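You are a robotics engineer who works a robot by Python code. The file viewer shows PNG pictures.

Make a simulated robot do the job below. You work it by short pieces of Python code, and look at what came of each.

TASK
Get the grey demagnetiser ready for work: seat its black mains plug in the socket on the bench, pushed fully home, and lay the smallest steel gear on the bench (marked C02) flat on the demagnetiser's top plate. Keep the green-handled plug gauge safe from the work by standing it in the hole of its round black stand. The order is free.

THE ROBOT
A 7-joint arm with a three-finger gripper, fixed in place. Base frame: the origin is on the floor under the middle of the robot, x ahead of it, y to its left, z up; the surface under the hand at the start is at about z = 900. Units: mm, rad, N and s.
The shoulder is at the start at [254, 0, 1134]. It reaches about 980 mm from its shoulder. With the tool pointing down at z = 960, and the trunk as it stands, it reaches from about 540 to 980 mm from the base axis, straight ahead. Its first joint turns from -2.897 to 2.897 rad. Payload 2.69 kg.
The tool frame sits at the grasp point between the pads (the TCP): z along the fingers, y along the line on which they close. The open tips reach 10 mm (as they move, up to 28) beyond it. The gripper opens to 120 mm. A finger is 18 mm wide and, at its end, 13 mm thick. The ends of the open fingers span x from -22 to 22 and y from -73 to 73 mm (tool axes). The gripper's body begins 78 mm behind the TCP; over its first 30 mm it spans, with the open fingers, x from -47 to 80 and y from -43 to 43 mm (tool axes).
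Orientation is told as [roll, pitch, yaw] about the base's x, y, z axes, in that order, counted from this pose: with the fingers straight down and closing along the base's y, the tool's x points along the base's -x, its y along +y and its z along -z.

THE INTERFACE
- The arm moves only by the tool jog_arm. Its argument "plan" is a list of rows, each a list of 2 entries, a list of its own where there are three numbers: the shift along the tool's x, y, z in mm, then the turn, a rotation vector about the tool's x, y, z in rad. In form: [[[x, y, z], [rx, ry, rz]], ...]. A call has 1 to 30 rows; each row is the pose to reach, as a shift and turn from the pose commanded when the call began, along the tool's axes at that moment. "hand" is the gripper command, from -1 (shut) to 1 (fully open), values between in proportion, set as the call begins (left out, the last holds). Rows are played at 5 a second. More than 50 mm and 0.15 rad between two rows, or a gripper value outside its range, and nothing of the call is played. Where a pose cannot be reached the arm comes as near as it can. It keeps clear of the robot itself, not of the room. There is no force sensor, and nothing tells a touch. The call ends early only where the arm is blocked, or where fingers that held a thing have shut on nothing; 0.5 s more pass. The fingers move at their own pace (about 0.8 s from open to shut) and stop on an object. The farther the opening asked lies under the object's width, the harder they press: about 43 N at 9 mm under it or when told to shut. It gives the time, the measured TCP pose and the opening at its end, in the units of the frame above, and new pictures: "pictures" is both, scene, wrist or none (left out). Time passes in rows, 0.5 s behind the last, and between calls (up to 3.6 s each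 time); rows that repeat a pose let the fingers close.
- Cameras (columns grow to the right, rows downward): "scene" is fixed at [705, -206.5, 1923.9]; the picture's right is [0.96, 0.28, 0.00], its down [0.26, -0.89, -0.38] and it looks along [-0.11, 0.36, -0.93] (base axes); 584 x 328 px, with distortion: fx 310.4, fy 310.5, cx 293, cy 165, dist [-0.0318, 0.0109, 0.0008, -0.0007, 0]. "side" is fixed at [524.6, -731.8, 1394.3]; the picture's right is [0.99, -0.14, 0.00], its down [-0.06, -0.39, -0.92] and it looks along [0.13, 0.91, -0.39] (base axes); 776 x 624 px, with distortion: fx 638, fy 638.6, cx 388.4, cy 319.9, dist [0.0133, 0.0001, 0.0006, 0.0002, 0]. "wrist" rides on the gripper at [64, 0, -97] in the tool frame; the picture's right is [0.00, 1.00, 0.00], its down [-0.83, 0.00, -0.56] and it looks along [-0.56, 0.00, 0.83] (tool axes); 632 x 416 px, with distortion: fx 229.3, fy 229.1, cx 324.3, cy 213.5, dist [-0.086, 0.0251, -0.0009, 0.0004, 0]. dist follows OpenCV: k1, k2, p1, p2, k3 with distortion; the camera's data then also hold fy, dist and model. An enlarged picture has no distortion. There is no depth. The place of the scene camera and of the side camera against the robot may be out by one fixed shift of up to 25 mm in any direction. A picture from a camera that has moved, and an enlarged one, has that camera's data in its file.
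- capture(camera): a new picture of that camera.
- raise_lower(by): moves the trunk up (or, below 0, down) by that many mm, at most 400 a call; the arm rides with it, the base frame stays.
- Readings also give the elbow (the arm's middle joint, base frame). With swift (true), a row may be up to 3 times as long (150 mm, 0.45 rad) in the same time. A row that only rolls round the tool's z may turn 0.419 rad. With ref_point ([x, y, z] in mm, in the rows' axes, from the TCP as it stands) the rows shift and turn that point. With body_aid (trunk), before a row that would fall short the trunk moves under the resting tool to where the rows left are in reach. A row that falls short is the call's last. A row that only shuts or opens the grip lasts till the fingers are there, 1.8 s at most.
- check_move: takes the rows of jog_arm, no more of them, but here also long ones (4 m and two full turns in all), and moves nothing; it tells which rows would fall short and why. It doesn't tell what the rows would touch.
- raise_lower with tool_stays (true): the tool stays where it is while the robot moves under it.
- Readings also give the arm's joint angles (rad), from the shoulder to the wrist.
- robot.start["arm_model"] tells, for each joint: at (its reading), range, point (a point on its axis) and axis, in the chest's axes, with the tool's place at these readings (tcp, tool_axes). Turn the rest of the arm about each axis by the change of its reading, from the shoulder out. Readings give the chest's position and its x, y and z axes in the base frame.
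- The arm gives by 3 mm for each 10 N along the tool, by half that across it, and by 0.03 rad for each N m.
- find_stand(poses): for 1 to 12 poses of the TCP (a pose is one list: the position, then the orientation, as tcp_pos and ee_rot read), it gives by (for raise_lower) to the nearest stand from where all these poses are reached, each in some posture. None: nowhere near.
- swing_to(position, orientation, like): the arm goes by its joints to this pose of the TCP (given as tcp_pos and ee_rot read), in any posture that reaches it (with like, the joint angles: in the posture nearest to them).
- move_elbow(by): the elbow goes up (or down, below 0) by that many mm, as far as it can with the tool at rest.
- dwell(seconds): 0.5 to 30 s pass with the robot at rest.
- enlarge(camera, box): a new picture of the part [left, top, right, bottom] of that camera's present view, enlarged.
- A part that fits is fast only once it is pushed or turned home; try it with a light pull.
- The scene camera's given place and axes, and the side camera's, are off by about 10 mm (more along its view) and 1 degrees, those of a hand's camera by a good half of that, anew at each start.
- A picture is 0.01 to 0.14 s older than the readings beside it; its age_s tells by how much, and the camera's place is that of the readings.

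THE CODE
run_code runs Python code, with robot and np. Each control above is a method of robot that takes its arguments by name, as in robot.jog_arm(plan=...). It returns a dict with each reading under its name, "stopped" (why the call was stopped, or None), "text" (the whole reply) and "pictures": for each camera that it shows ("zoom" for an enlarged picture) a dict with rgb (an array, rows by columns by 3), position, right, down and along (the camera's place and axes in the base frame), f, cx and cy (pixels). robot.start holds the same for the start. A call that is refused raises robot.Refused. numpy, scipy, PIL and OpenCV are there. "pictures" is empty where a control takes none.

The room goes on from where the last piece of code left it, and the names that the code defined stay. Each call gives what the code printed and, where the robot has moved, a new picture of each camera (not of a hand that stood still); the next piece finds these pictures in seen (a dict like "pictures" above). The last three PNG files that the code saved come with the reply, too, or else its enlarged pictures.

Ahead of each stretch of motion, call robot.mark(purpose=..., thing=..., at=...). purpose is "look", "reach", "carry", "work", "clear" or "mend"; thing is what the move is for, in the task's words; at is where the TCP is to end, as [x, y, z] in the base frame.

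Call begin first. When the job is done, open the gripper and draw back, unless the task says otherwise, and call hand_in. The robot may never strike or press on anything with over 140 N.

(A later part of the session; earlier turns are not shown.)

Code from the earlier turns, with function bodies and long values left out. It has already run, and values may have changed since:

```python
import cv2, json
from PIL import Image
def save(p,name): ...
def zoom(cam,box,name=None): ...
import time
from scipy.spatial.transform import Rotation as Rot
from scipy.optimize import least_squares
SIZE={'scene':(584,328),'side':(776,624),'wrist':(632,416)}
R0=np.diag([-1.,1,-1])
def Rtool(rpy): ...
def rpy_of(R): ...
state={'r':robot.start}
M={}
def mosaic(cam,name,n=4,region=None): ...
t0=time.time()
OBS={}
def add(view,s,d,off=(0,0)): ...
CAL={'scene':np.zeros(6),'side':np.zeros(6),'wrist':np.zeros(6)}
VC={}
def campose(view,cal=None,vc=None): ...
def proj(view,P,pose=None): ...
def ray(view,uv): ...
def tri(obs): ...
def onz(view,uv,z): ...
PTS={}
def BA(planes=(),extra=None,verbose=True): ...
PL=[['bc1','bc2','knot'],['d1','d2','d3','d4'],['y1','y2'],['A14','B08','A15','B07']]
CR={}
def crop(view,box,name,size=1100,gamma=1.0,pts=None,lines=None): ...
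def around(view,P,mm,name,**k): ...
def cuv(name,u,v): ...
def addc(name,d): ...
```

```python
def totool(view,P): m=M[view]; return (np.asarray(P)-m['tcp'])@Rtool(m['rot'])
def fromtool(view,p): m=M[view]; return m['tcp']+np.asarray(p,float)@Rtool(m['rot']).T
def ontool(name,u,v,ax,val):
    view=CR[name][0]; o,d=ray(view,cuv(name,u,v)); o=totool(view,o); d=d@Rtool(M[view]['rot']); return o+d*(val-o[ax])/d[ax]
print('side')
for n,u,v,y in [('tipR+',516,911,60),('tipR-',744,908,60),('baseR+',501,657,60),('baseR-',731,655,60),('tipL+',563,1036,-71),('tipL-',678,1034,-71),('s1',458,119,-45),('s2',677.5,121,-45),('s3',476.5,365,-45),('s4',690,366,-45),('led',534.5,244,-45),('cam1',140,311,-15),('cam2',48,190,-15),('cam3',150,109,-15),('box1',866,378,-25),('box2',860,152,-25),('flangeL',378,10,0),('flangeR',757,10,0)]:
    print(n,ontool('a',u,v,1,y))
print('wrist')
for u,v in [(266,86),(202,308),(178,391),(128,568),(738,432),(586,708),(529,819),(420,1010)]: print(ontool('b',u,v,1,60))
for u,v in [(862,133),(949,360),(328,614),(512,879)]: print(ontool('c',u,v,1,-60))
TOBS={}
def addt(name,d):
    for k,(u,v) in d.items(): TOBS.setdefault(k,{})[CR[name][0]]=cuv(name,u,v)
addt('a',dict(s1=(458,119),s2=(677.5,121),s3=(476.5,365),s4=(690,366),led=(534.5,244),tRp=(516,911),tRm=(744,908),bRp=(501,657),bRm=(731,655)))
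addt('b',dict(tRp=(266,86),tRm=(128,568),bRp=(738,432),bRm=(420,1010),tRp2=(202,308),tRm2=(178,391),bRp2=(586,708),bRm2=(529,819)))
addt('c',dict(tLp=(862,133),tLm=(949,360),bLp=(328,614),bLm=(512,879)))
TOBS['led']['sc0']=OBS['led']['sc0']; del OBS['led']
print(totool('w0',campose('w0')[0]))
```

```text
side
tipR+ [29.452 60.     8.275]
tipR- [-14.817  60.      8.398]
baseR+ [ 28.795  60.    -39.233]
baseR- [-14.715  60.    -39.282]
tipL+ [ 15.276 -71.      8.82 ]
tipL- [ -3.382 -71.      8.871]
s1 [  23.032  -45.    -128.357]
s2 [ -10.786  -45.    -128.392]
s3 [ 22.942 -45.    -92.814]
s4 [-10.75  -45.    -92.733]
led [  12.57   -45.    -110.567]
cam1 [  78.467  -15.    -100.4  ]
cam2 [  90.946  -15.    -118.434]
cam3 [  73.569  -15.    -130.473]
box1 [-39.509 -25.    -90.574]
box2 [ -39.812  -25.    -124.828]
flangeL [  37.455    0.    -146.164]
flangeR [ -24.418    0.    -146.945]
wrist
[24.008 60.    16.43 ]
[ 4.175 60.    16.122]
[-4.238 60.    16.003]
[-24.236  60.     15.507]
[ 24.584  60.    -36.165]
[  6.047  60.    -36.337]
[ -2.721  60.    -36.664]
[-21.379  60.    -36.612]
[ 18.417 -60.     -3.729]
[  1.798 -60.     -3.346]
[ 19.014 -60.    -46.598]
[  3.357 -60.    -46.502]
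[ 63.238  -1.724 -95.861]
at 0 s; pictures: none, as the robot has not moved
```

```python
TP0=np.array([22.2,4,60.5,10,-38,21.8,4.5,17,45,-128,-92.5,6.5,45]); TPS=np.array([.4,.4,.5,.5,3,.5,.5,2,8,5,5,2,8]); TP=TP0.copy()
def toolpts(t):
    w1,w2,h,zt,zb,b1,b2,sx,sy,z1,z2,lx,ly=t; a=(w1-w2)/2; b=(b1-b2)/2
    return dict(tRp=(w1,h,zt),tRm=(-w1,h,zt),tRp2=(w2,h,zt),tRm2=(-w2,h,zt),tLp=(a,-h,zt),tLm=(-a,-h,zt),bRp=(b1,h,zb),bRm=(-b1,h,zb),bRp2=(b2,h,zb),bRm2=(-b2,h,zb),bLp=(b,-h,zb),bLm=(-b,-h,zb),s1=(sx,-sy,z1),s2=(-sx,-sy,z1),s3=(sx,-sy,z2),s4=(-sx,-sy,z2),led=(lx,-ly,(z1+z2)/2))
def tooltrue(v,vc=None):
    # tool pose of view v, with the small per-stop correction (kept by the wrist view of the same stop)
    vc=VC if vc is None else vc
    m=M[v]; w='w'+v.lstrip('wsci'); p=m['tcp']; R=Rtool(m['rot'])
    if w in vc: return p+vc[w][:3], Rot.from_rotvec(vc[w][3:]).as_matrix()@R
    return p,R
_m=M['w0']; _R=Rtool(_m['rot']); _Rc=np.stack([_m['right'],_m['down'],_m['along']],1); U,_,Vt=np.linalg.svd(_Rc); _Rc=U@Vt
HE_p=(_m['position']-_m['tcp'])@_R; HE_R=_R.T@_Rc
def campose(view,cal=None,vc=None):
    m=M[view]; cal=cal or CAL; c=cal[m['cam']]
    Rc=np.stack([m['right'],m['down'],m['along']],1); U,_,Vt=np.linalg.svd(Rc); Rc=U@Vt
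    if m['cam']=='wrist':
        vc=VC if vc is None else vc
        o=m['position']+Rc@c[:3]; Rr=Rc@Rot.from_rotvec(c[3:]).as_matrix()
        if view in vc:
            dR=Rot.from_rotvec(vc[view][3:]).as_matrix(); o=m['tcp']+vc[view][:3]+dR@(o-m['tcp']); Rr=dR@Rr
        return o,Rr
    return m['position']+c[:3], Rc@Rot.from_rotvec(c[3:]).as_matrix()
def BA(planes=(),verbose=True):
    global TP
    keys=[k for k in OBS if len(OBS[k])>1]; ki={k:i for i,k in enumerate(keys)}
    views=sorted({v for k in keys for v in OBS[k]}|{v for k in TOBS for v in TOBS[k]}); wv=[v for v in views if M[v]['cam']=='wrist']
    P0=np.array([tri(OBS[k])[0] for k in keys])
    idx={v:[ki[k] for k in keys if v in OBS[k]] for v in views}; uv={v:np.array([OBS[keys[i]][v] for i in idx[v]]) for v in views}
    tk={v:[k for k in TOBS if v in TOBS[k]] for v in views}; tuv={v:np.array([TOBS[k][v] for k in tk[v]]) for v in views}
    n1=21+6*len(wv); nc=n1+len(TP)
    x0=np.r_[CAL['scene'],CAL['side'],CAL['wrist'],np.zeros(3),np.concatenate([VC.get(v,np.zeros(6)) for v in wv]),TP,P0.ravel()]
    def un(x): return dict(scene=x[:6],side=x[6:12],wrist=x[12:18]),x[18:21],{v:x[21+6*i:27+6*i] for i,v in enumerate(wv)},x[n1:nc],x[nc:].reshape(-1,3)
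    rob=lambda e: e*np.sqrt(2/(np.sqrt(1+e*e/4)+1))
    pli=[[ki[k] for k in pl if k in ki] for pl in planes]
    pli[0]=pli[0]+[ki[k] for k in keys if k.startswith('_b')]
    def res(x):
        cal,sh,vc,tp,P=un(x); r=[]; T=toolpts(tp)
        for v in views:
            cp=campose(v,cal,vc)
            if idx[v]: r.append(rob((proj(v,P[idx[v]],cp)-uv[v]).ravel()/0.8))
            if tk[v]:
                p,R=tooltrue(v,vc); Q=p+np.array([T[k] for k in tk[v]])@R.T
                r.append(rob((proj(v,Q,cp)-tuv[v]).ravel()/(3 if M[v]['cam']=='wrist' else 1)))
        for c in('scene','side'): r+=[(cal[c][:3]-sh)/8,cal[c][3:]/0.012]
        r+=[cal['wrist'][:3]/4,cal['wrist'][3:]/0.007,sh/12,(tp-TP0)/TPS]
        for v in wv: r+=[vc[v][:3]/0.5,vc[v][3:]/0.002]
        for pl in pli:
            z=P[pl,2]; r.append((z-z.mean())/0.2)
        return np.concatenate(r)
    sc=np.r_[np.tile([1,1,1,.001,.001,.001],3),1,1,1,np.tile([1,1,1,.001,.001,.001],len(wv)),np.ones(len(TP)+P0.size)]
    s=least_squares(res,x0,x_scale=sc,max_nfev=12)
    cal,sh,vc,TP,P=un(s.x); CAL.update(cal); VC.clear(); VC.update(vc)
    cov=np.linalg.inv(s.jac.T@s.jac); sd=np.sqrt(np.diag(cov))
    for k in keys: PTS[k]=P[ki[k]]
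    state['zb']=P[pli[0],2].mean()
    print('cost',round(s.cost,1),'n',len(s.fun)-len(s.x),'bench',state['zb'].round(2),'TP',TP.round(1))
    for i,c in enumerate(cal): print(c,cal[c][:3].round(1),(cal[c][3:]*1000).round(1),'sd',sd[6*i:6*i+3].round(1),(sd[6*i+3:6*i+6]*1000).round(1))
    for v in views:
        if idx[v]: print(v,len(idx[v]),'rms',np.sqrt(np.mean((proj(v,P[idx[v]])-uv[v])**2)).round(2), (vc[v]*[1,1,1,1e3,1e3,1e3]).round(1) if v in vc else '')
    for k in keys:
        e={v:np.linalg.norm(proj(v,P[ki[k]])-OBS[k][v]).round(1).item() for v in OBS[k]}
        if k.startswith('_'):
            if max(e.values())>3: del OBS[k][max(e,key=e.get)]
        elif verbose is True or (verbose and k in verbose): print(k,P[ki[k]].round(1),sd[nc+3*ki[k]:nc+3*ki[k]+3].round(1),e)
BA(PL)
def ortho(view,c,half,res=0.5,ax=((0,-1,0),(-1,0,0))):
    # picture right = ax[0], down = ax[1]
    if np.isscalar(half): half=(half,half)
    a=np.arange(-half[0],half[0]+1e-6,res); b=np.arange(-half[1],half[1]+1e-6,res)
    P=np.array(c,float)+a[None,:,None]*np.array(ax[0],float)+b[:,None,None]*np.array(ax[1],float)
    u=proj(view,P).astype(np.float32); o,Rc=campose(view); u[((P-o)@Rc[:,2])<5]=-10
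    return cv2.remap(M[view]['rgb'],u[...,0],u[...,1],cv2.INTER_LINEAR)
zb=state['zb']
Image.fromarray(np.vstack([ortho(v,(720,60,zb),(380,320),0.6) for v in ['sc0']])).save('a.png')
Image.fromarray(np.vstack([ortho(v,(720,60,zb),(380,320),0.6) for v in ['si0']])).save('b.png')
Image.fromarray(np.vstack([ortho(v,(720,60,zb),(380,320),0.6) for v in ['w0']])).save('c.png')
```

```text
cost 50.3 n 98 bench 903.06 TP [  22.1    3.9   60.9    9.9  -37.6   21.7    4.2   17.    37.2 -126.7  -90.8    6.3   41.7]
scene [  4.2   6.7 -11.5] [ 9.6 -1.5  4.5] sd [2.  3.3 4.2] [3.4 2.1 2.7]
side [  0.6   2.2 -12.6] [ 1.7 -0.5 -5. ] sd [2.  4.7 1.6] [1.8 2.5 1.6]
wrist [5.5 3.2 5. ] [-8.   8.  20.1] sd [0.4 0.3 0.8] [1.7 2.8 1.4]
sc0 17 rms 0.54 
si0 16 rms 0.62 
w0 13 rms 0.58 [-0.  -0.   0.   0.8 -1.4  0. ]
A14 [ 504.9 -141.   926.2] [0.8 1.1 2.6] {'sc0': 0.5, 'si0': 0.2, 'w0': 0.5}
B08 [ 592.2 -137.4  926.2] [1.  1.2 2.6] {'sc0': 0.4, 'si0': 0.5, 'w0': 1.0}
C02 [ 504.8 -229.6  926.2] [1.  1.5 2.7] {'sc0': 0.5, 'si0': 0.1, 'w0': 0.5}
A15 [ 593.9 -227.9  926.2] [1.2 1.5 2.7] {'sc0': 0.7, 'si0': 0.0, 'w0': 0.8}
B07 [ 511.  -316.6  926.2] [1.1 2.  2.7] {'sc0': 0.2, 'w0': 0.2}
d1 [576.6  78.6 931.6] [0.9 1.5 2.6] {'sc0': 0.5, 'si0': 0.6, 'w0': 0.6}
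d2 [600.   78.5 931.5] [1.  1.5 2.6] {'sc0': 1.4, 'si0': 0.2, 'w0': 1.1}
d3 [600.1  23.4 931.5] [1.  1.2 2.6] {'sc0': 0.6, 'si0': 0.6, 'w0': 0.2}
d4 [576.6  23.2 931.5] [0.9 1.2 2.6] {'sc0': 0.5, 'si0': 0.5, 'w0': 0.9}
y1 [782.6  80.9 988.1] [2.  1.6 2.2] {'sc0': 1.2, 'si0': 2.6, 'w0': 1.8}
y2 [893.   82.3 987.9] [2.7 1.8 2.3] {'sc0': 0.6, 'si0': 1.0, 'w0': 0.9}
bc1 [413.1 426.3 903.1] [1.6 4.1 2.9] {'sc0': 1.1, 'si0': 0.9, 'w0': 0.1}
bc2 [1026.3  428.6  903. ] [3.9 4.5 2.9] {'sc0': 1.3, 'si0': 1.2}
foot [725.5 296.7 907.3] [1.8 3.2 2.9] {'sc0': 0.1, 'si0': 0.1}
knot [975.9  52.6 903.1] [3.3 2.1 2.9] {'sc0': 0.3, 'si0': 0.4}
ws1 [1061.2  102.1  881. ] [3.9 2.5 3.1] {'sc0': 1.0, 'si0': 0.9, 'w0': 0.3}
ws2 [1060.5  549.9  882. ] [4.3 5.7 3.5] {'sc0': 0.3, 'si0': 0.2}
at 0 s; pictures: a.png, b.png, c.png
```

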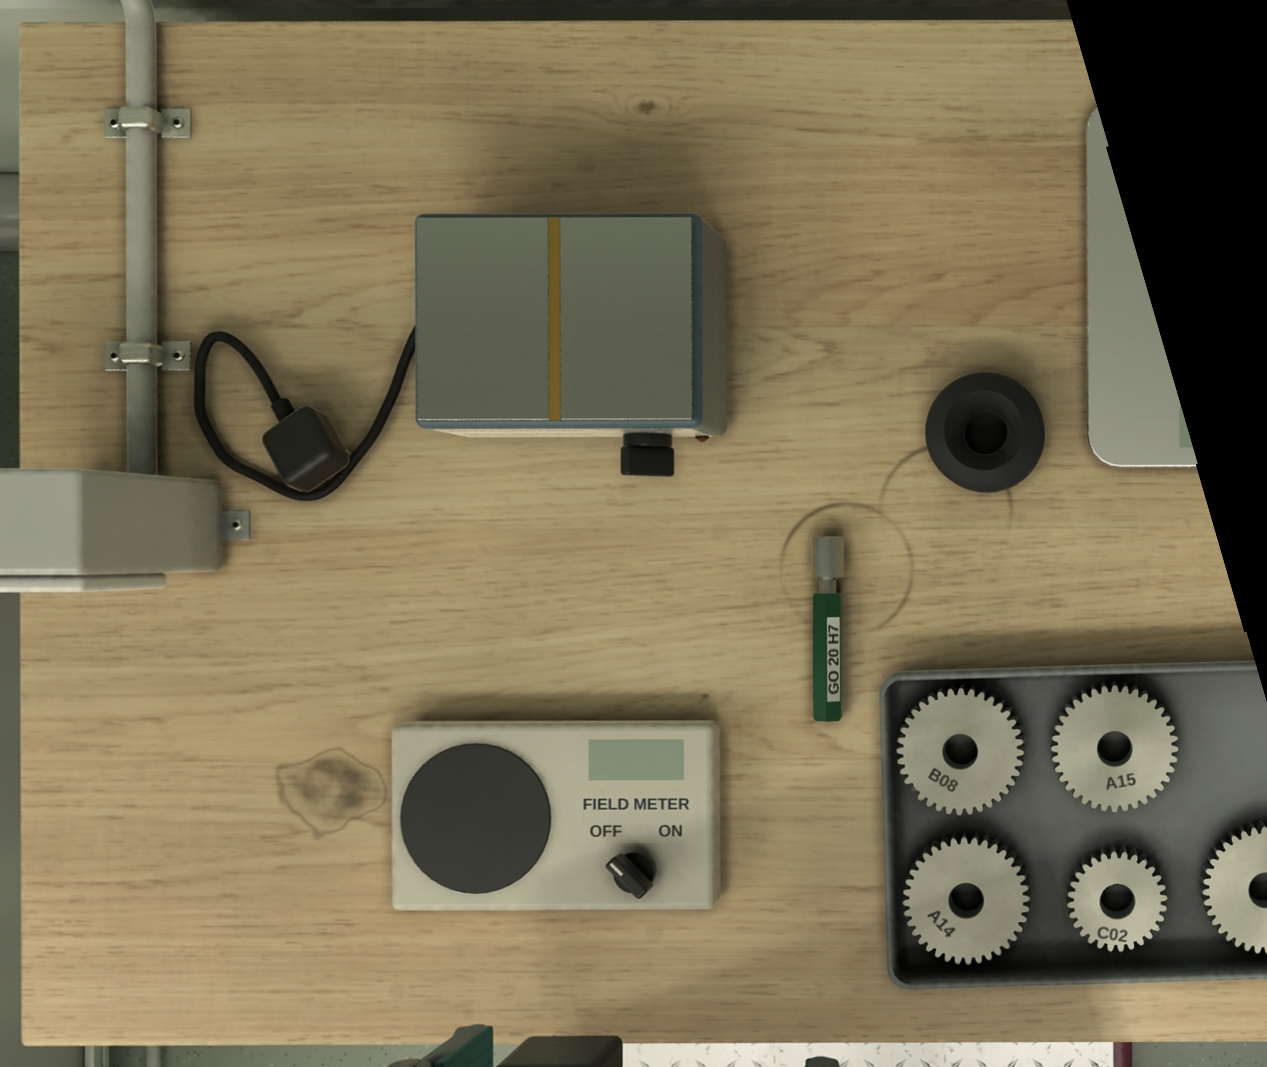

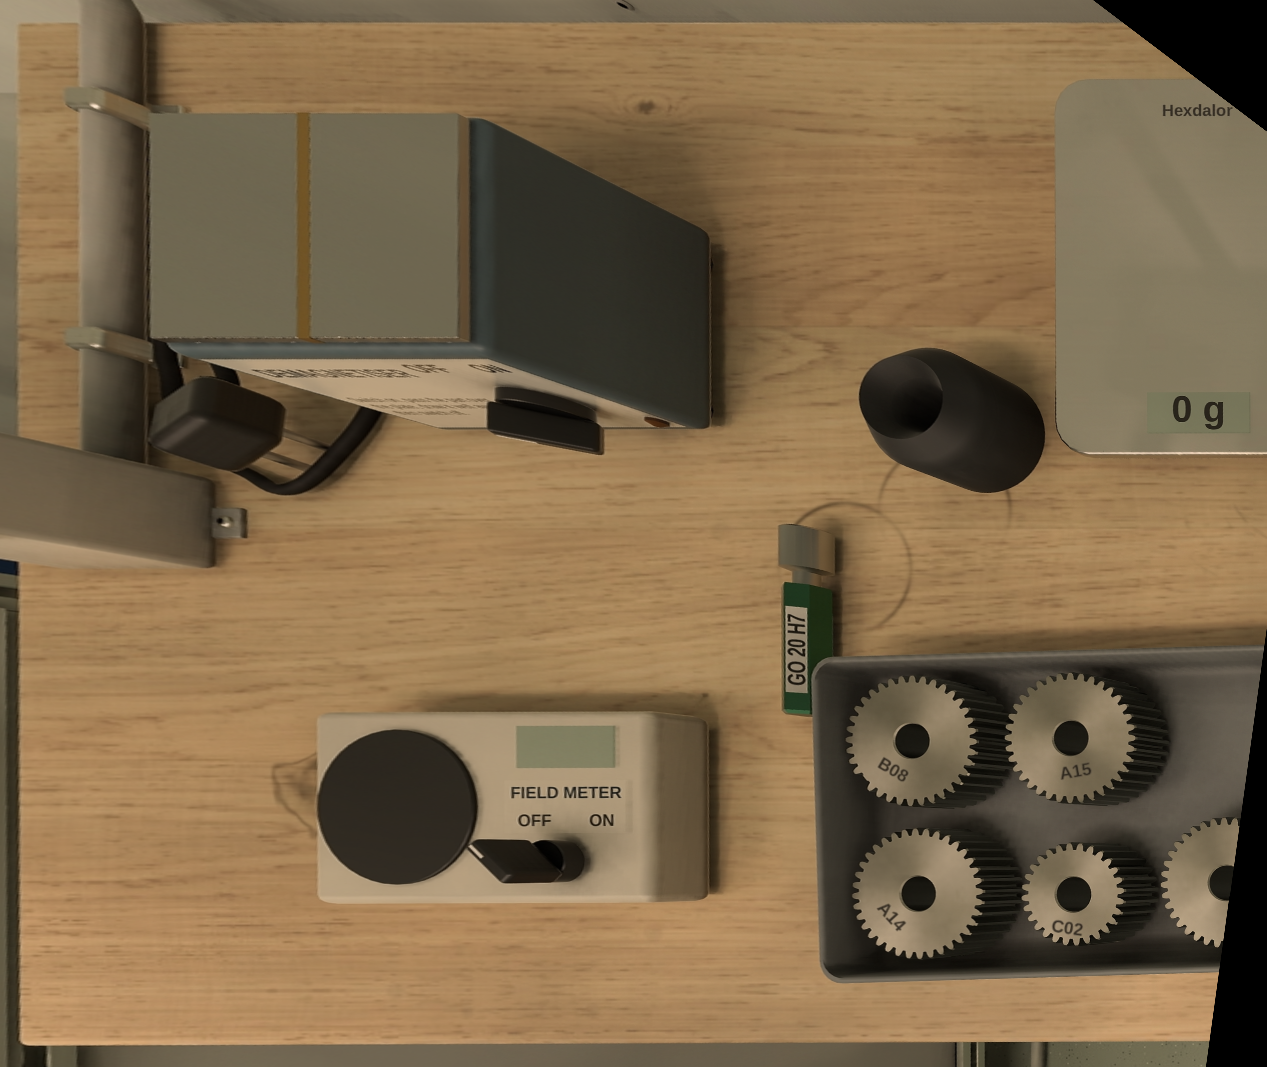

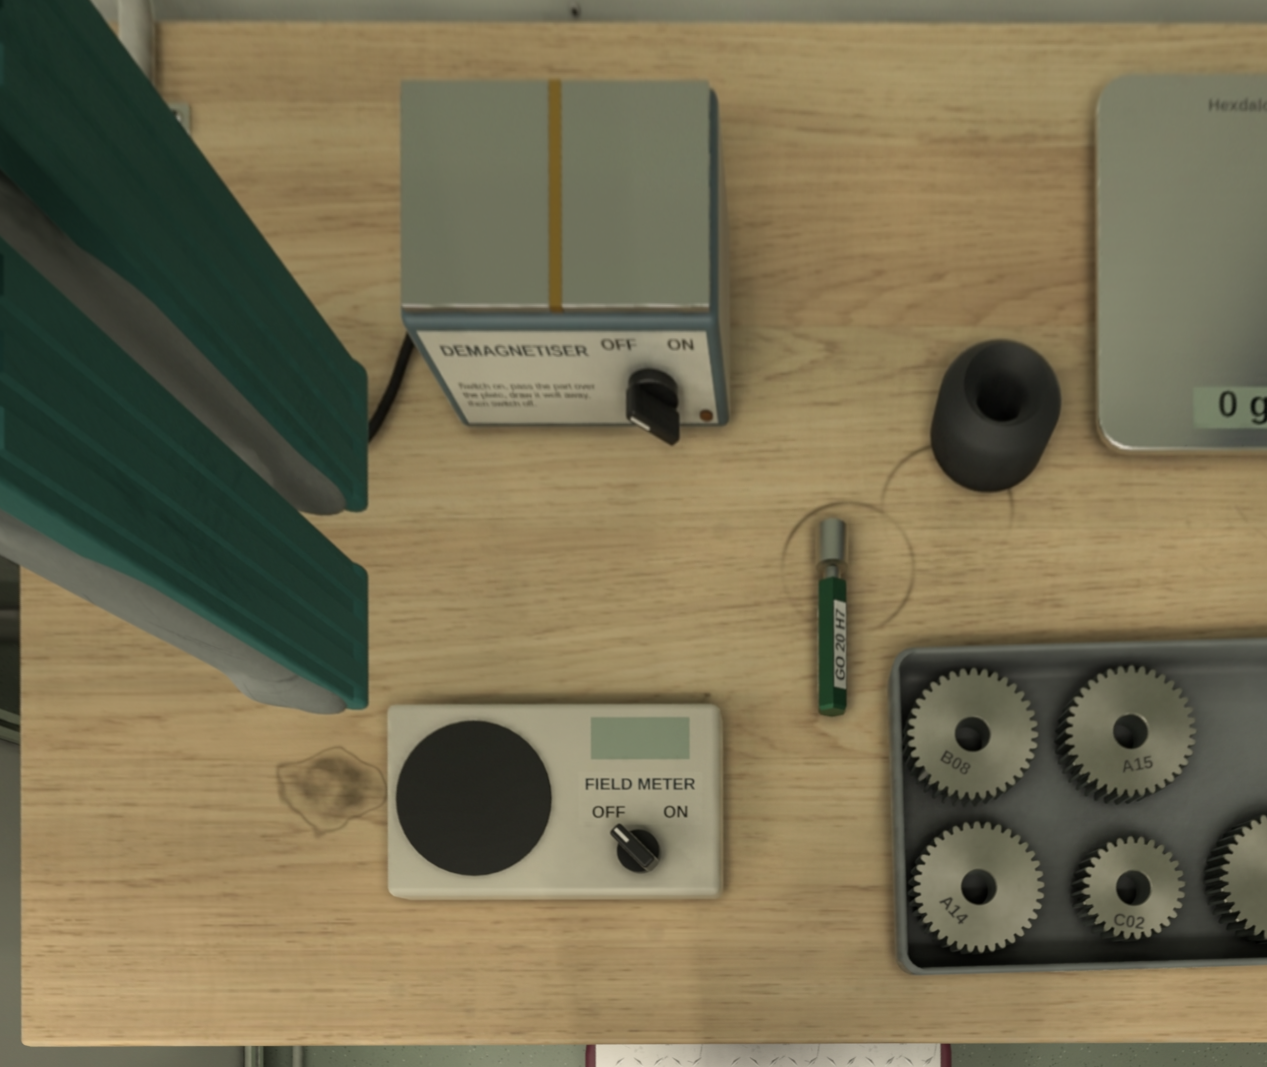

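```python
def hp(im,s1=1.2,s2=5):
    g=cv2.cvtColor(im,cv2.COLOR_RGB2GRAY).astype(np.float32); g=np.log(g+5)
    return cv2.GaussianBlur(g,(0,0),s1)-cv2.GaussianBlur(g,(0,0),s2)
def woodfrac(im):
    h=cv2.cvtColor(im,cv2.COLOR_RGB2HSV); return np.mean((h[...,0]>10)&(h[...,0]<26)&(h[...,1]>62)&(h[...,2]>70))
def match(ref,view,P,half=14,search=5,res=0.5,wood=True,thr=0.72,ax=((0,-1,0),(-1,0,0)),s1=1.2):
    a=ortho(ref,P,half+3,res,ax); b=ortho(view,P,half+search+3,res,ax)
    if wood and (woodfrac(a)<0.99 or woodfrac(b)<0.93): return None
    if (b.sum(2)==0).mean()>0.01 or (a.sum(2)==0).mean()>0.01: return None
    k=int(3/res); A=hp(a,s1)[k:-k,k:-k]; B=hp(b,s1)[k:-k,k:-k]
    c=cv2.matchTemplate(B,A,cv2.TM_CCOEFF_NORMED); _,mx,_,(i,j)=cv2.minMaxLoc(c)
    if mx<thr or min(i,j)==0 or i==c.shape[1]-1 or j==c.shape[0]-1: return None
    di=(c[j,i-1]-c[j,i+1])/(2*(c[j,i-1]-2*mx+c[j,i+1])); dj=(c[j-1,i]-c[j+1,i])/(2*(c[j-1,i]-2*mx+c[j+1,i]))
    d=((i+di)*res-search)*np.array(ax[0])+((j+dj)*res-search)*np.array(ax[1])
    return proj(view,np.array(P)+d),mx,d
GRID={f'_b{x}_{y}':proj('sc0',(x,y,state['zb'])) for x in range(440,1010,55) for y in range(-260,420,55)}
def benchmatch(view,search=5,thr=0.72):
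    ds=[]
    for k,uv in GRID.items():
        P=onz('sc0',uv,state['zb']); r=match('sc0',view,P,search=search,thr=thr)
        if k in OBS: OBS[k].pop(view,None)
        if r: OBS.setdefault(k,{})['sc0']=uv; OBS[k][view]=r[0]; ds.append(r[2])
    ds=np.array(ds); print(view,len(ds),'matches; shift',ds.mean(0) if len(ds) else None,ds.std(0) if len(ds) else None)
benchmatch('si0'); benchmatch('w0')
OBS['y1'].pop('si0'); OBS['y1'].pop('w0')
t0=time.time(); BA(PL,verbose=['C02','foot','y2']); print(time.time()-t0)
zb=state['zb']
Image.fromarray(np.vstack([ortho(v,(665,-58,zb+10),(70,22),0.125,((1,0,0),(0,-1,0))) for v in ['sc0','si0','w0']])).save('a.png')
around('si0',(780,-150,zb+22),50,'b',gamma=.5)
around('sc0',(780,-150,zb+22),50,'c',gamma=.45)
```

```text
si0 54 matches; shift [0.268 0.904 0.   ] [0.266 0.76  0.   ]
w0 51 matches; shift [ 0.456 -0.432  0.   ] [0.41  0.318 0.   ]
cost 52.9 n 304 bench 903.68 TP [  22.1    3.9   60.9    9.9  -37.6   21.7    4.3   17.    39.  -126.9  -91.1    6.3   42.3]
scene [  3.    7.6 -11.7] [ 6.7 -0.7  5.6] sd [1.7 1.9 4.1] [1.6 1.5 2.5]
side [ -0.2   1.5 -10.8] [-0.4  0.8 -5.2] sd [1.9 4.4 1. ] [0.5 2.4 1.1]
wrist [5.8 3.2 5.1] [-8.   5.3 19.7] sd [0.3 0.3 0.8] [1.5 2.2 1.4]
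sc0 78 rms 0.32 
si0 69 rms 0.26 
w0 63 rms 0.26 [-0.  -0.   0.  -0.1 -1.8  0.1]
C02 [ 504.8 -230.9  926.5] [0.8 1.3 2.4] {'sc0': 0.5, 'si0': 0.3, 'w0': 0.7}
y2 [893.3  80.6 987.5] [2.5 1.5 2. ] {'sc0': 1.0, 'si0': 0.2, 'w0': 1.4}
foot [726.  294.2 907.1] [1.7 2.5 2.6] {'sc0': 0.2, 'si0': 0.1}
0.745678186416626
at 0 s; pictures: a.png, b.png, c.png
```

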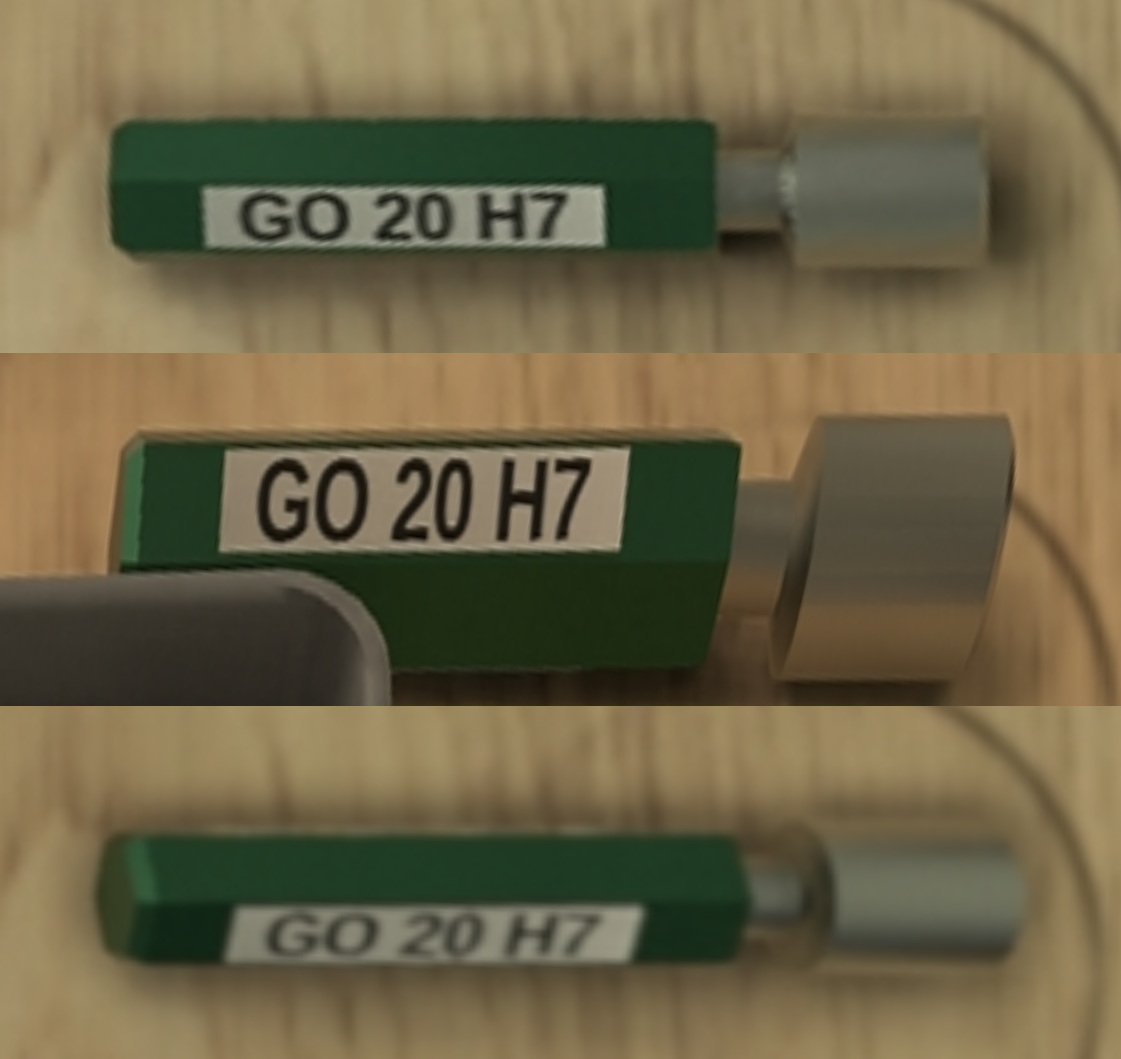

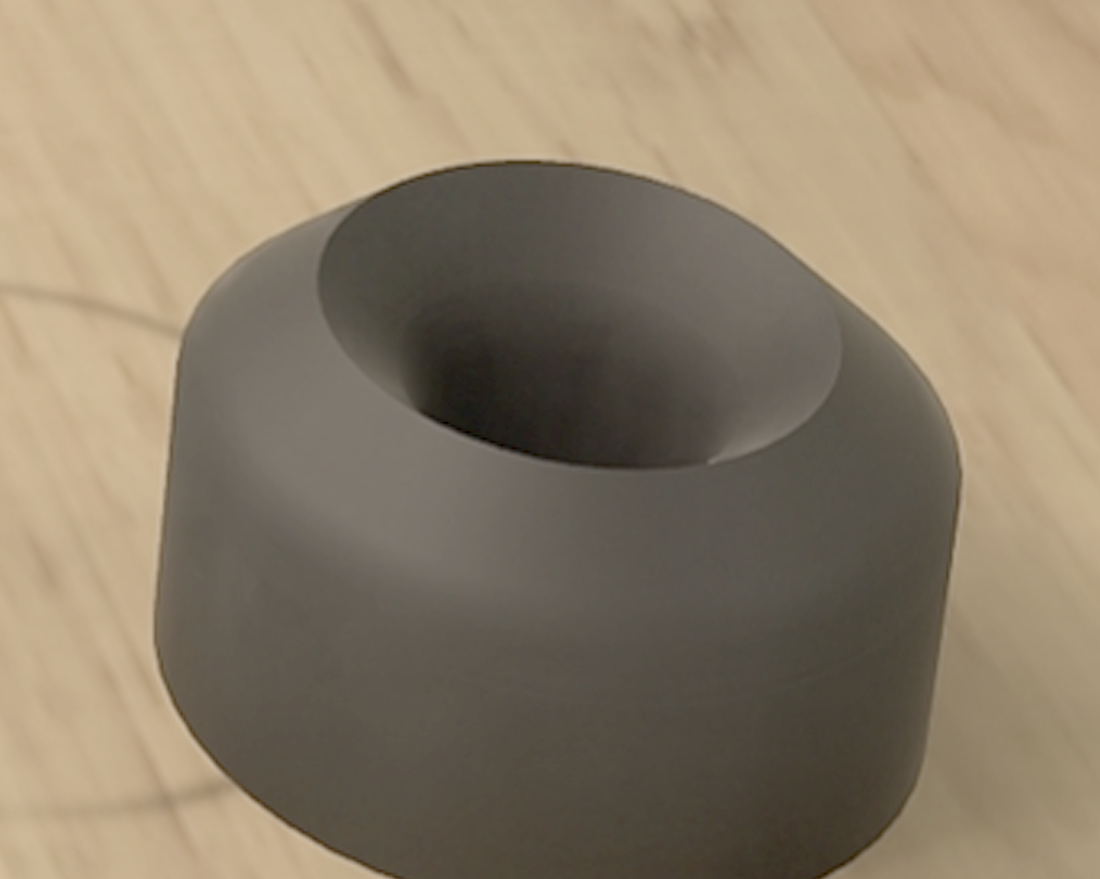

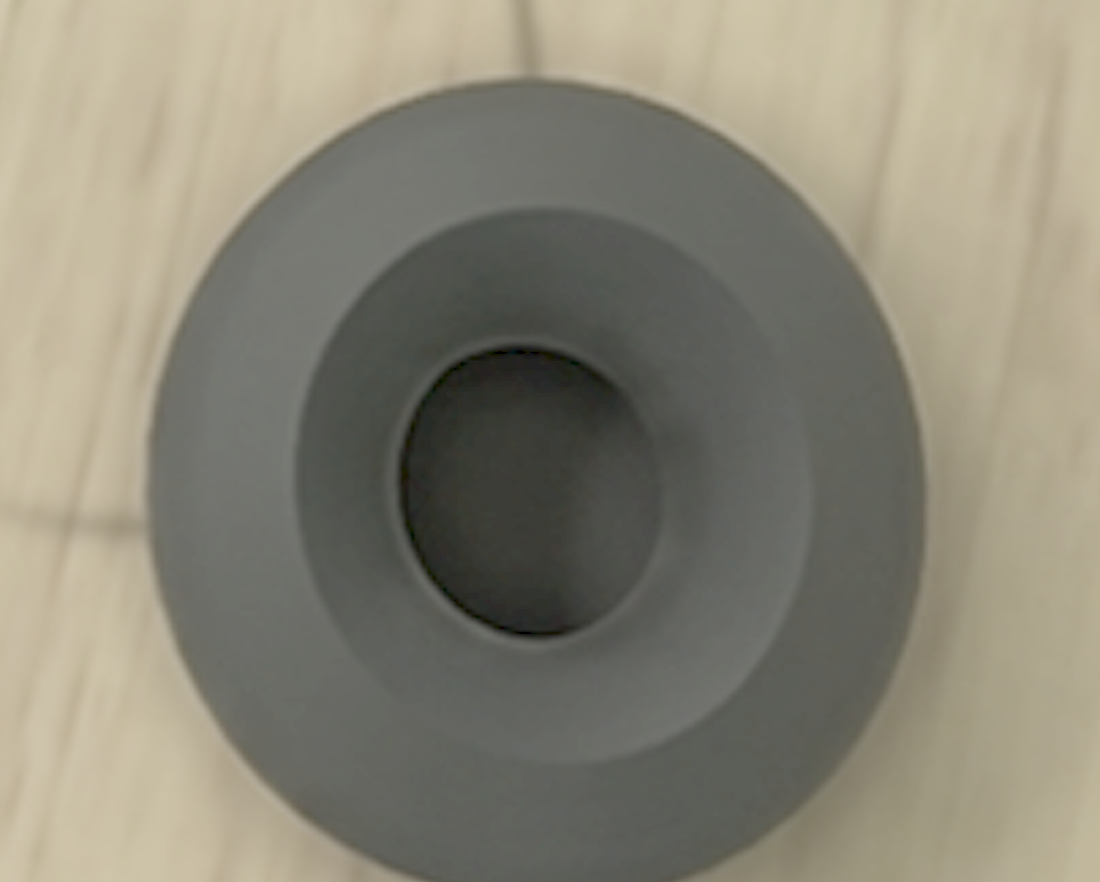

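```python
for v,o,pts in [('sc0',0,[(203,187),(604,185),(606,247),(206,248)]),('si0',353,[(225,450),(629,448),(621,549),(218,551)]),('w0',706,[(236,907),(645,906),(631,962),(223,963)])]:
    for i,(u,w) in enumerate(pts): OBS.setdefault(f'gl{i}',{})[v]=proj(v,(595+u*.125,-36-(w-o)*.125,zb+10))
for i in range(4): print(tri(OBS[f'gl{i}']))
RIM=[('si0',cuv('b',*p)) for p in [(317,280),(372,195),(520,160),(700,193),(842,345),(780,439),(630,469),(480,443),(370,378)]]+[('sc0',cuv('c',*p)) for p in [(295,470),(350,305),(545,206),(700,258),(813,490),(740,683),(570,764),(325,610)]]
def fitcircle(L,x0,z=None):
    def f(x): return [np.linalg.norm(onz(v,uv,x[2] if z is None else z)[:2]-x[:2])-x[3] for v,uv in L]
    s=least_squares(f,x0); return s.x,np.abs(s.fun).max()
rim,e=fitcircle(RIM,[780,-150,945,22]); print('rim',rim,e)
print('hole',fitcircle([('sc0',cuv('c',*p)) for p in [(392,480),(525,340),(535,643),(675,500),(430,382),(440,600)]],rim,rim[2]-10))
BASE=[('si0',cuv('b',*p)) for p in [(162,678),(210,760),(300,838),(860,850),(912,790)]]
print('base',fitcircle(BASE,rim,zb))
mosaic('side','si0z',8,(375,235,500,370))
around('si0z',(765,232,zb+22),42,'a',gamma=.5)
around('sc0',(775,240,zb+22),42,'b',gamma=.5)
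around('si0z',(690,345,zb+105),60,'c',gamma=.8)
```

```text
(array([621.211, -60.636, 922.315]), array([0.094, 0.103, 0.041]))
(array([670.954, -60.483, 922.54 ]), array([0.167, 0.181, 0.253]))
(array([671.087, -67.635, 918.845]), array([0.162, 0.143, 0.222]))
(array([621.15 , -67.716, 918.534]), array([0.078, 0.088, 0.14 ]))
rim [ 779.296 -153.781  942.914   23.088] 0.21984633160968414
hole (array([ 778.385, -154.477,  942.914,   12.724]), np.float64(0.08699212536578038))
base (array([ 778.785, -154.617,  942.914,   34.309]), np.float64(0.24269421322468077))
si0z (1083, 1000, 3) 4 tiles; cx,cy 108.0 681.0 ['stopped', 'text', '8.00 times; it has an f, cx and cy of its own', 'pictures']
at 0 s; pictures: a.png, b.png, c.png
```

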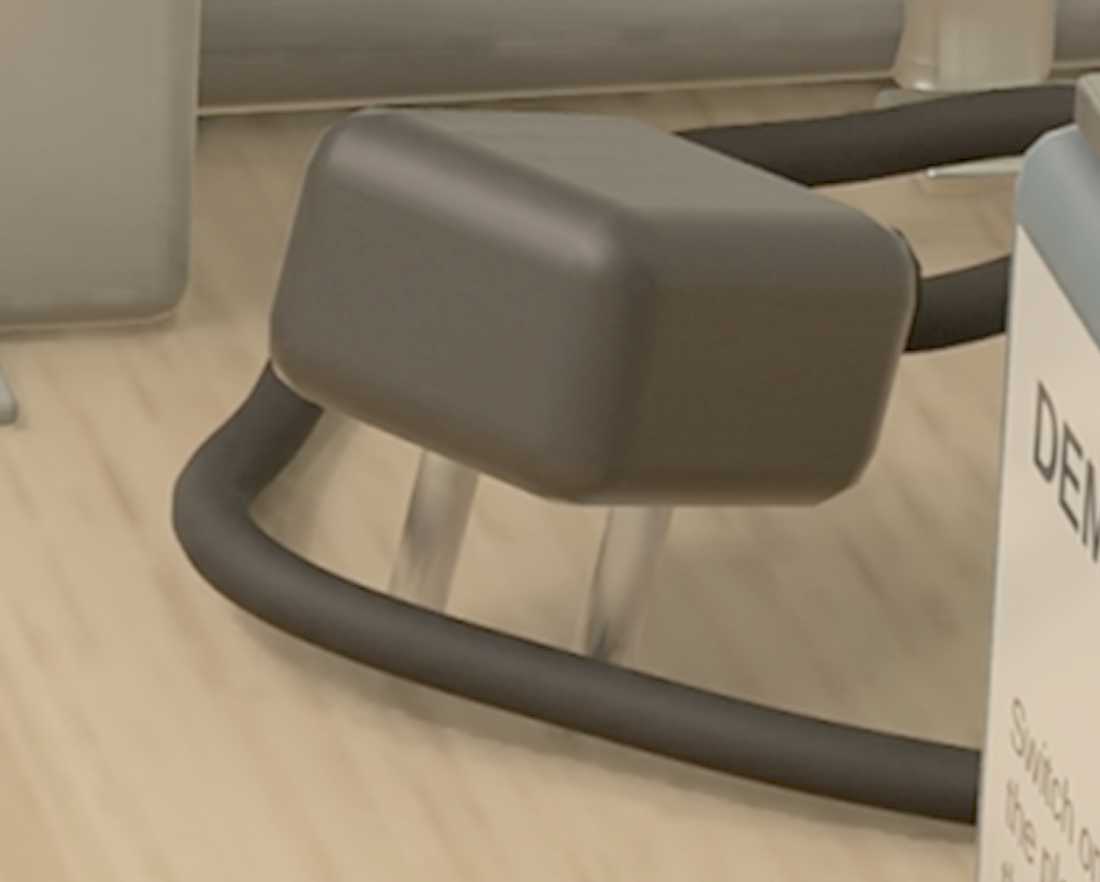

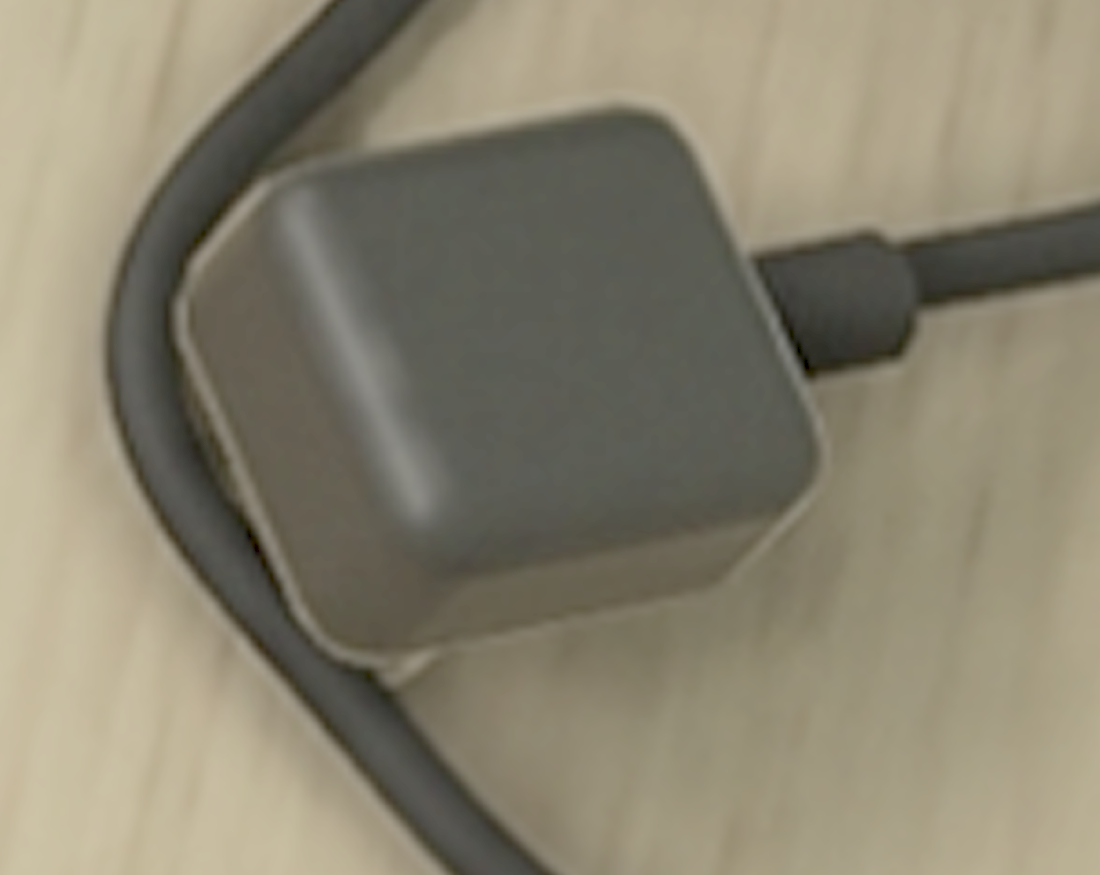

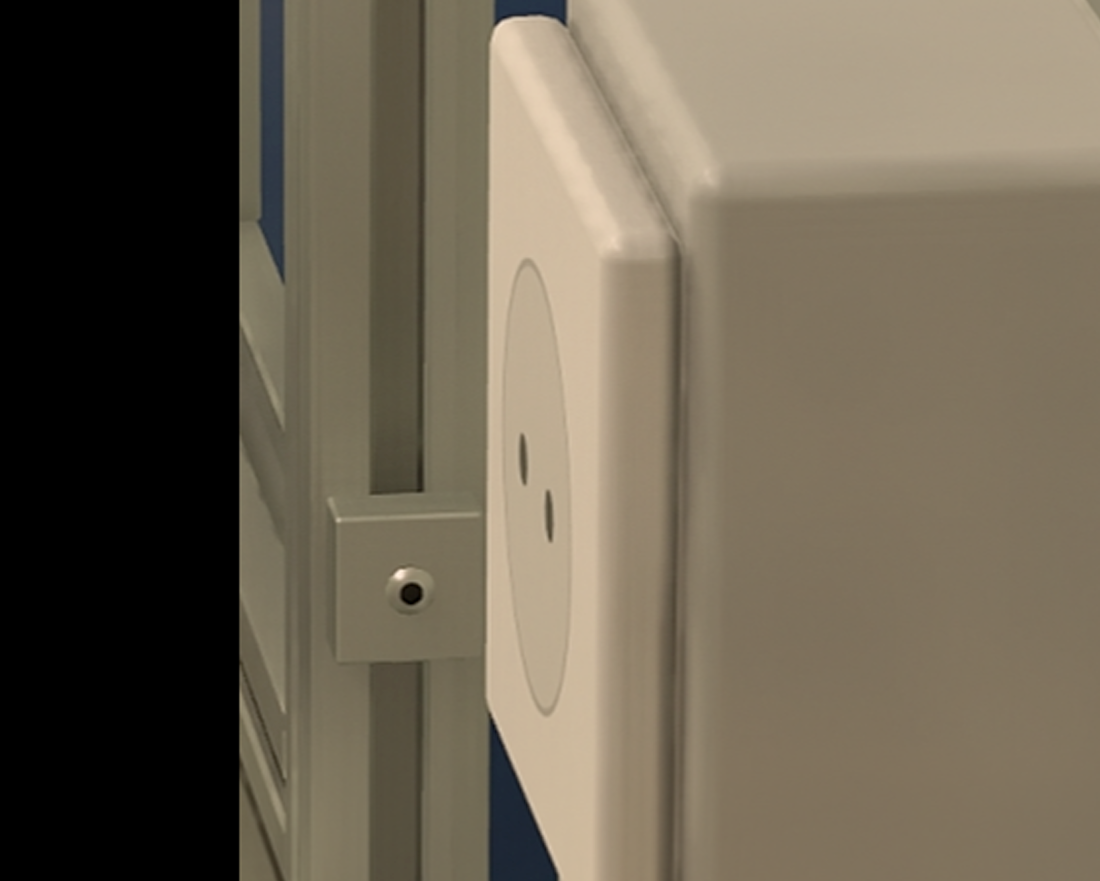

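```python
SIL0=[('si0z',cuv('a',*p)) for p in [(375,108),(500,112),(620,118),(750,165),(860,209),(912,300),(888,385),(862,475),(825,504),(700,505),(580,503),(460,457),(330,402),(272,350),(290,250),(315,155),(340,121)]]+[('sc0',cuv('b',*p)) for p in [(300,165),(450,135),(610,106),(665,118),(720,205),(815,420),(822,460),(770,540),(725,582),(600,612),(450,647),(370,662),(310,625),(250,490),(186,320),(195,260),(265,185)]]
addc('c',dict(hL=(523,459),hR=(549,516)))
PIN0=[('si0z',cuv('a',*p),s) for p,s in [((447,468),1),((417,595),1),((639,510),-1),((607,650),-1)]]
def sdbox(q,h,r):
    d=np.abs(q)-(h-r); return np.linalg.norm(np.maximum(d,0),axis=-1)+np.minimum(d.max(-1),0)-r
def raybox(o,d,c,R,h,r):
    t=(c-o)@d+np.linspace(-1,1,401)*np.linalg.norm(h); return sdbox((o+t[:,None]*d-c)@R,h,r).min()
def linedist(o,d,p,a):
    n=np.cross(d,a); return (p-o)@n/np.linalg.norm(n)
rs=[ray(v,uv) for v,uv in SIL0]; rp=[(*ray(v,uv),s) for v,uv,s in PIN0]
def f(x):
    R=Rot.from_euler('xyz',x[3:6]).as_matrix()
    return [raybox(o,d,x[:3],R,x[6:9],x[9]) for o,d in rs]+[linedist(o,d,x[:3]+R@[x[10],s*x[11],0],R[:,2]) for o,d,s in rp]
s=least_squares(f,[772,245,zb+30,0,.3,.6,19,19,12,4,0,9.5],diff_step=1e-4,x_scale=[1,1,1,.02,.02,.02,1,1,1,1,1,1]); print(s.x,np.degrees(s.x[3:6]),np.abs(s.fun).max()); PLUG0=s.x
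for k in('hL','hR'):
    o,d=ray('si0z',OBS[k]['si0z']); print(k,[ (o+d*(x-o[0])/d[0]).round(1) for x in (686,688,690)])
# arm model
AM=robot.start['arm_model']; q0=np.array(AM['at']); QR=np.array(AM['range']); AP=np.array(AM['point']); AA=np.array(AM['axis']); AA/=np.linalg.norm(AA,axis=1)[:,None]
def FK(q,chest=None):
    chest=np.array(state['r']['chest position']) if chest is None else chest
    R=np.eye(3); t=np.array(chest,float); ps=[];ax=[]
    for i in range(7):
        ps.append(R@AP[i]+t); ax.append(R@AA[i])
        Ri=Rot.from_rotvec(AA[i]*(q[i]-q0[i])).as_matrix(); t=t+R@(AP[i]-Ri@AP[i]); R=R@Ri
    return R@np.array(AM['tcp'])+t, R@np.array(AM['tool_axes']).T, np.array(ps), np.array(ax)
def IKstep(q,p,R,chest=None,it=30,null=0.0):
    q=np.array(q,float)
    for k in range(it):
        pp,RR,ps,ax=FK(q,chest); e=np.r_[(p-pp)/1000,Rot.from_matrix(R@RR.T).as_rotvec()*.3]
        if np.linalg.norm(e)<1e-5 and k>0: break
        J=np.vstack([np.cross(ax,(pp-ps)/1000).T,ax.T*.3]); Ji=J.T@np.linalg.inv(J@J.T+1e-6*np.eye(6))
        dq=Ji@e
        if k==0 and null:
            u=(q-QR.mean(1))/(np.diff(QR)[:,0]/2); dq+=-(np.eye(7)-Ji@J)@(u**3)*null
        q=np.clip(q+dq*min(1,.3/np.abs(dq).max()),QR[:,0],QR[:,1])
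    return q,np.linalg.norm(e)*1000
print(FK(q0)[0],FK(q0)[2])
r=robot.check_move(plan=[[[-125,-18,300],[0,0,0]]]); print(r)
```

```text
[769.619 240.878 932.892   0.001   0.312   0.601  19.482  17.71   11.693   5.873   0.323   9.556] [ 0.083 17.858 34.423] 0.4167959343001604
hL [array([ 686. ,  338.8, 1009. ]), array([ 688. ,  352. , 1004.4]), array([690. , 365.3, 999.7])]
hR [array([ 686. ,  319.9, 1009.1]), array([ 688. ,  332.9, 1004.4]), array([690. , 345.9, 999.8])]
[ 507.3  -41.2 1278.7] [[ 255.1    0.3  976.3]
 [ 255.     0.3 1134.1]
 [ 217.7   13.7 1244.9]
 [ 166.2   37.5 1516.2]
 [ 278.5   12.7 1541.5]
 [ 507.1  -41.3 1514.1]
 [ 507.2  -41.3 1444.1]]
{'stopped': None, 'text': 'every row is in reach', 'every row is in reach': '', 'pictures': {}}
at 0 s; pictures: scene, wrist, side
```

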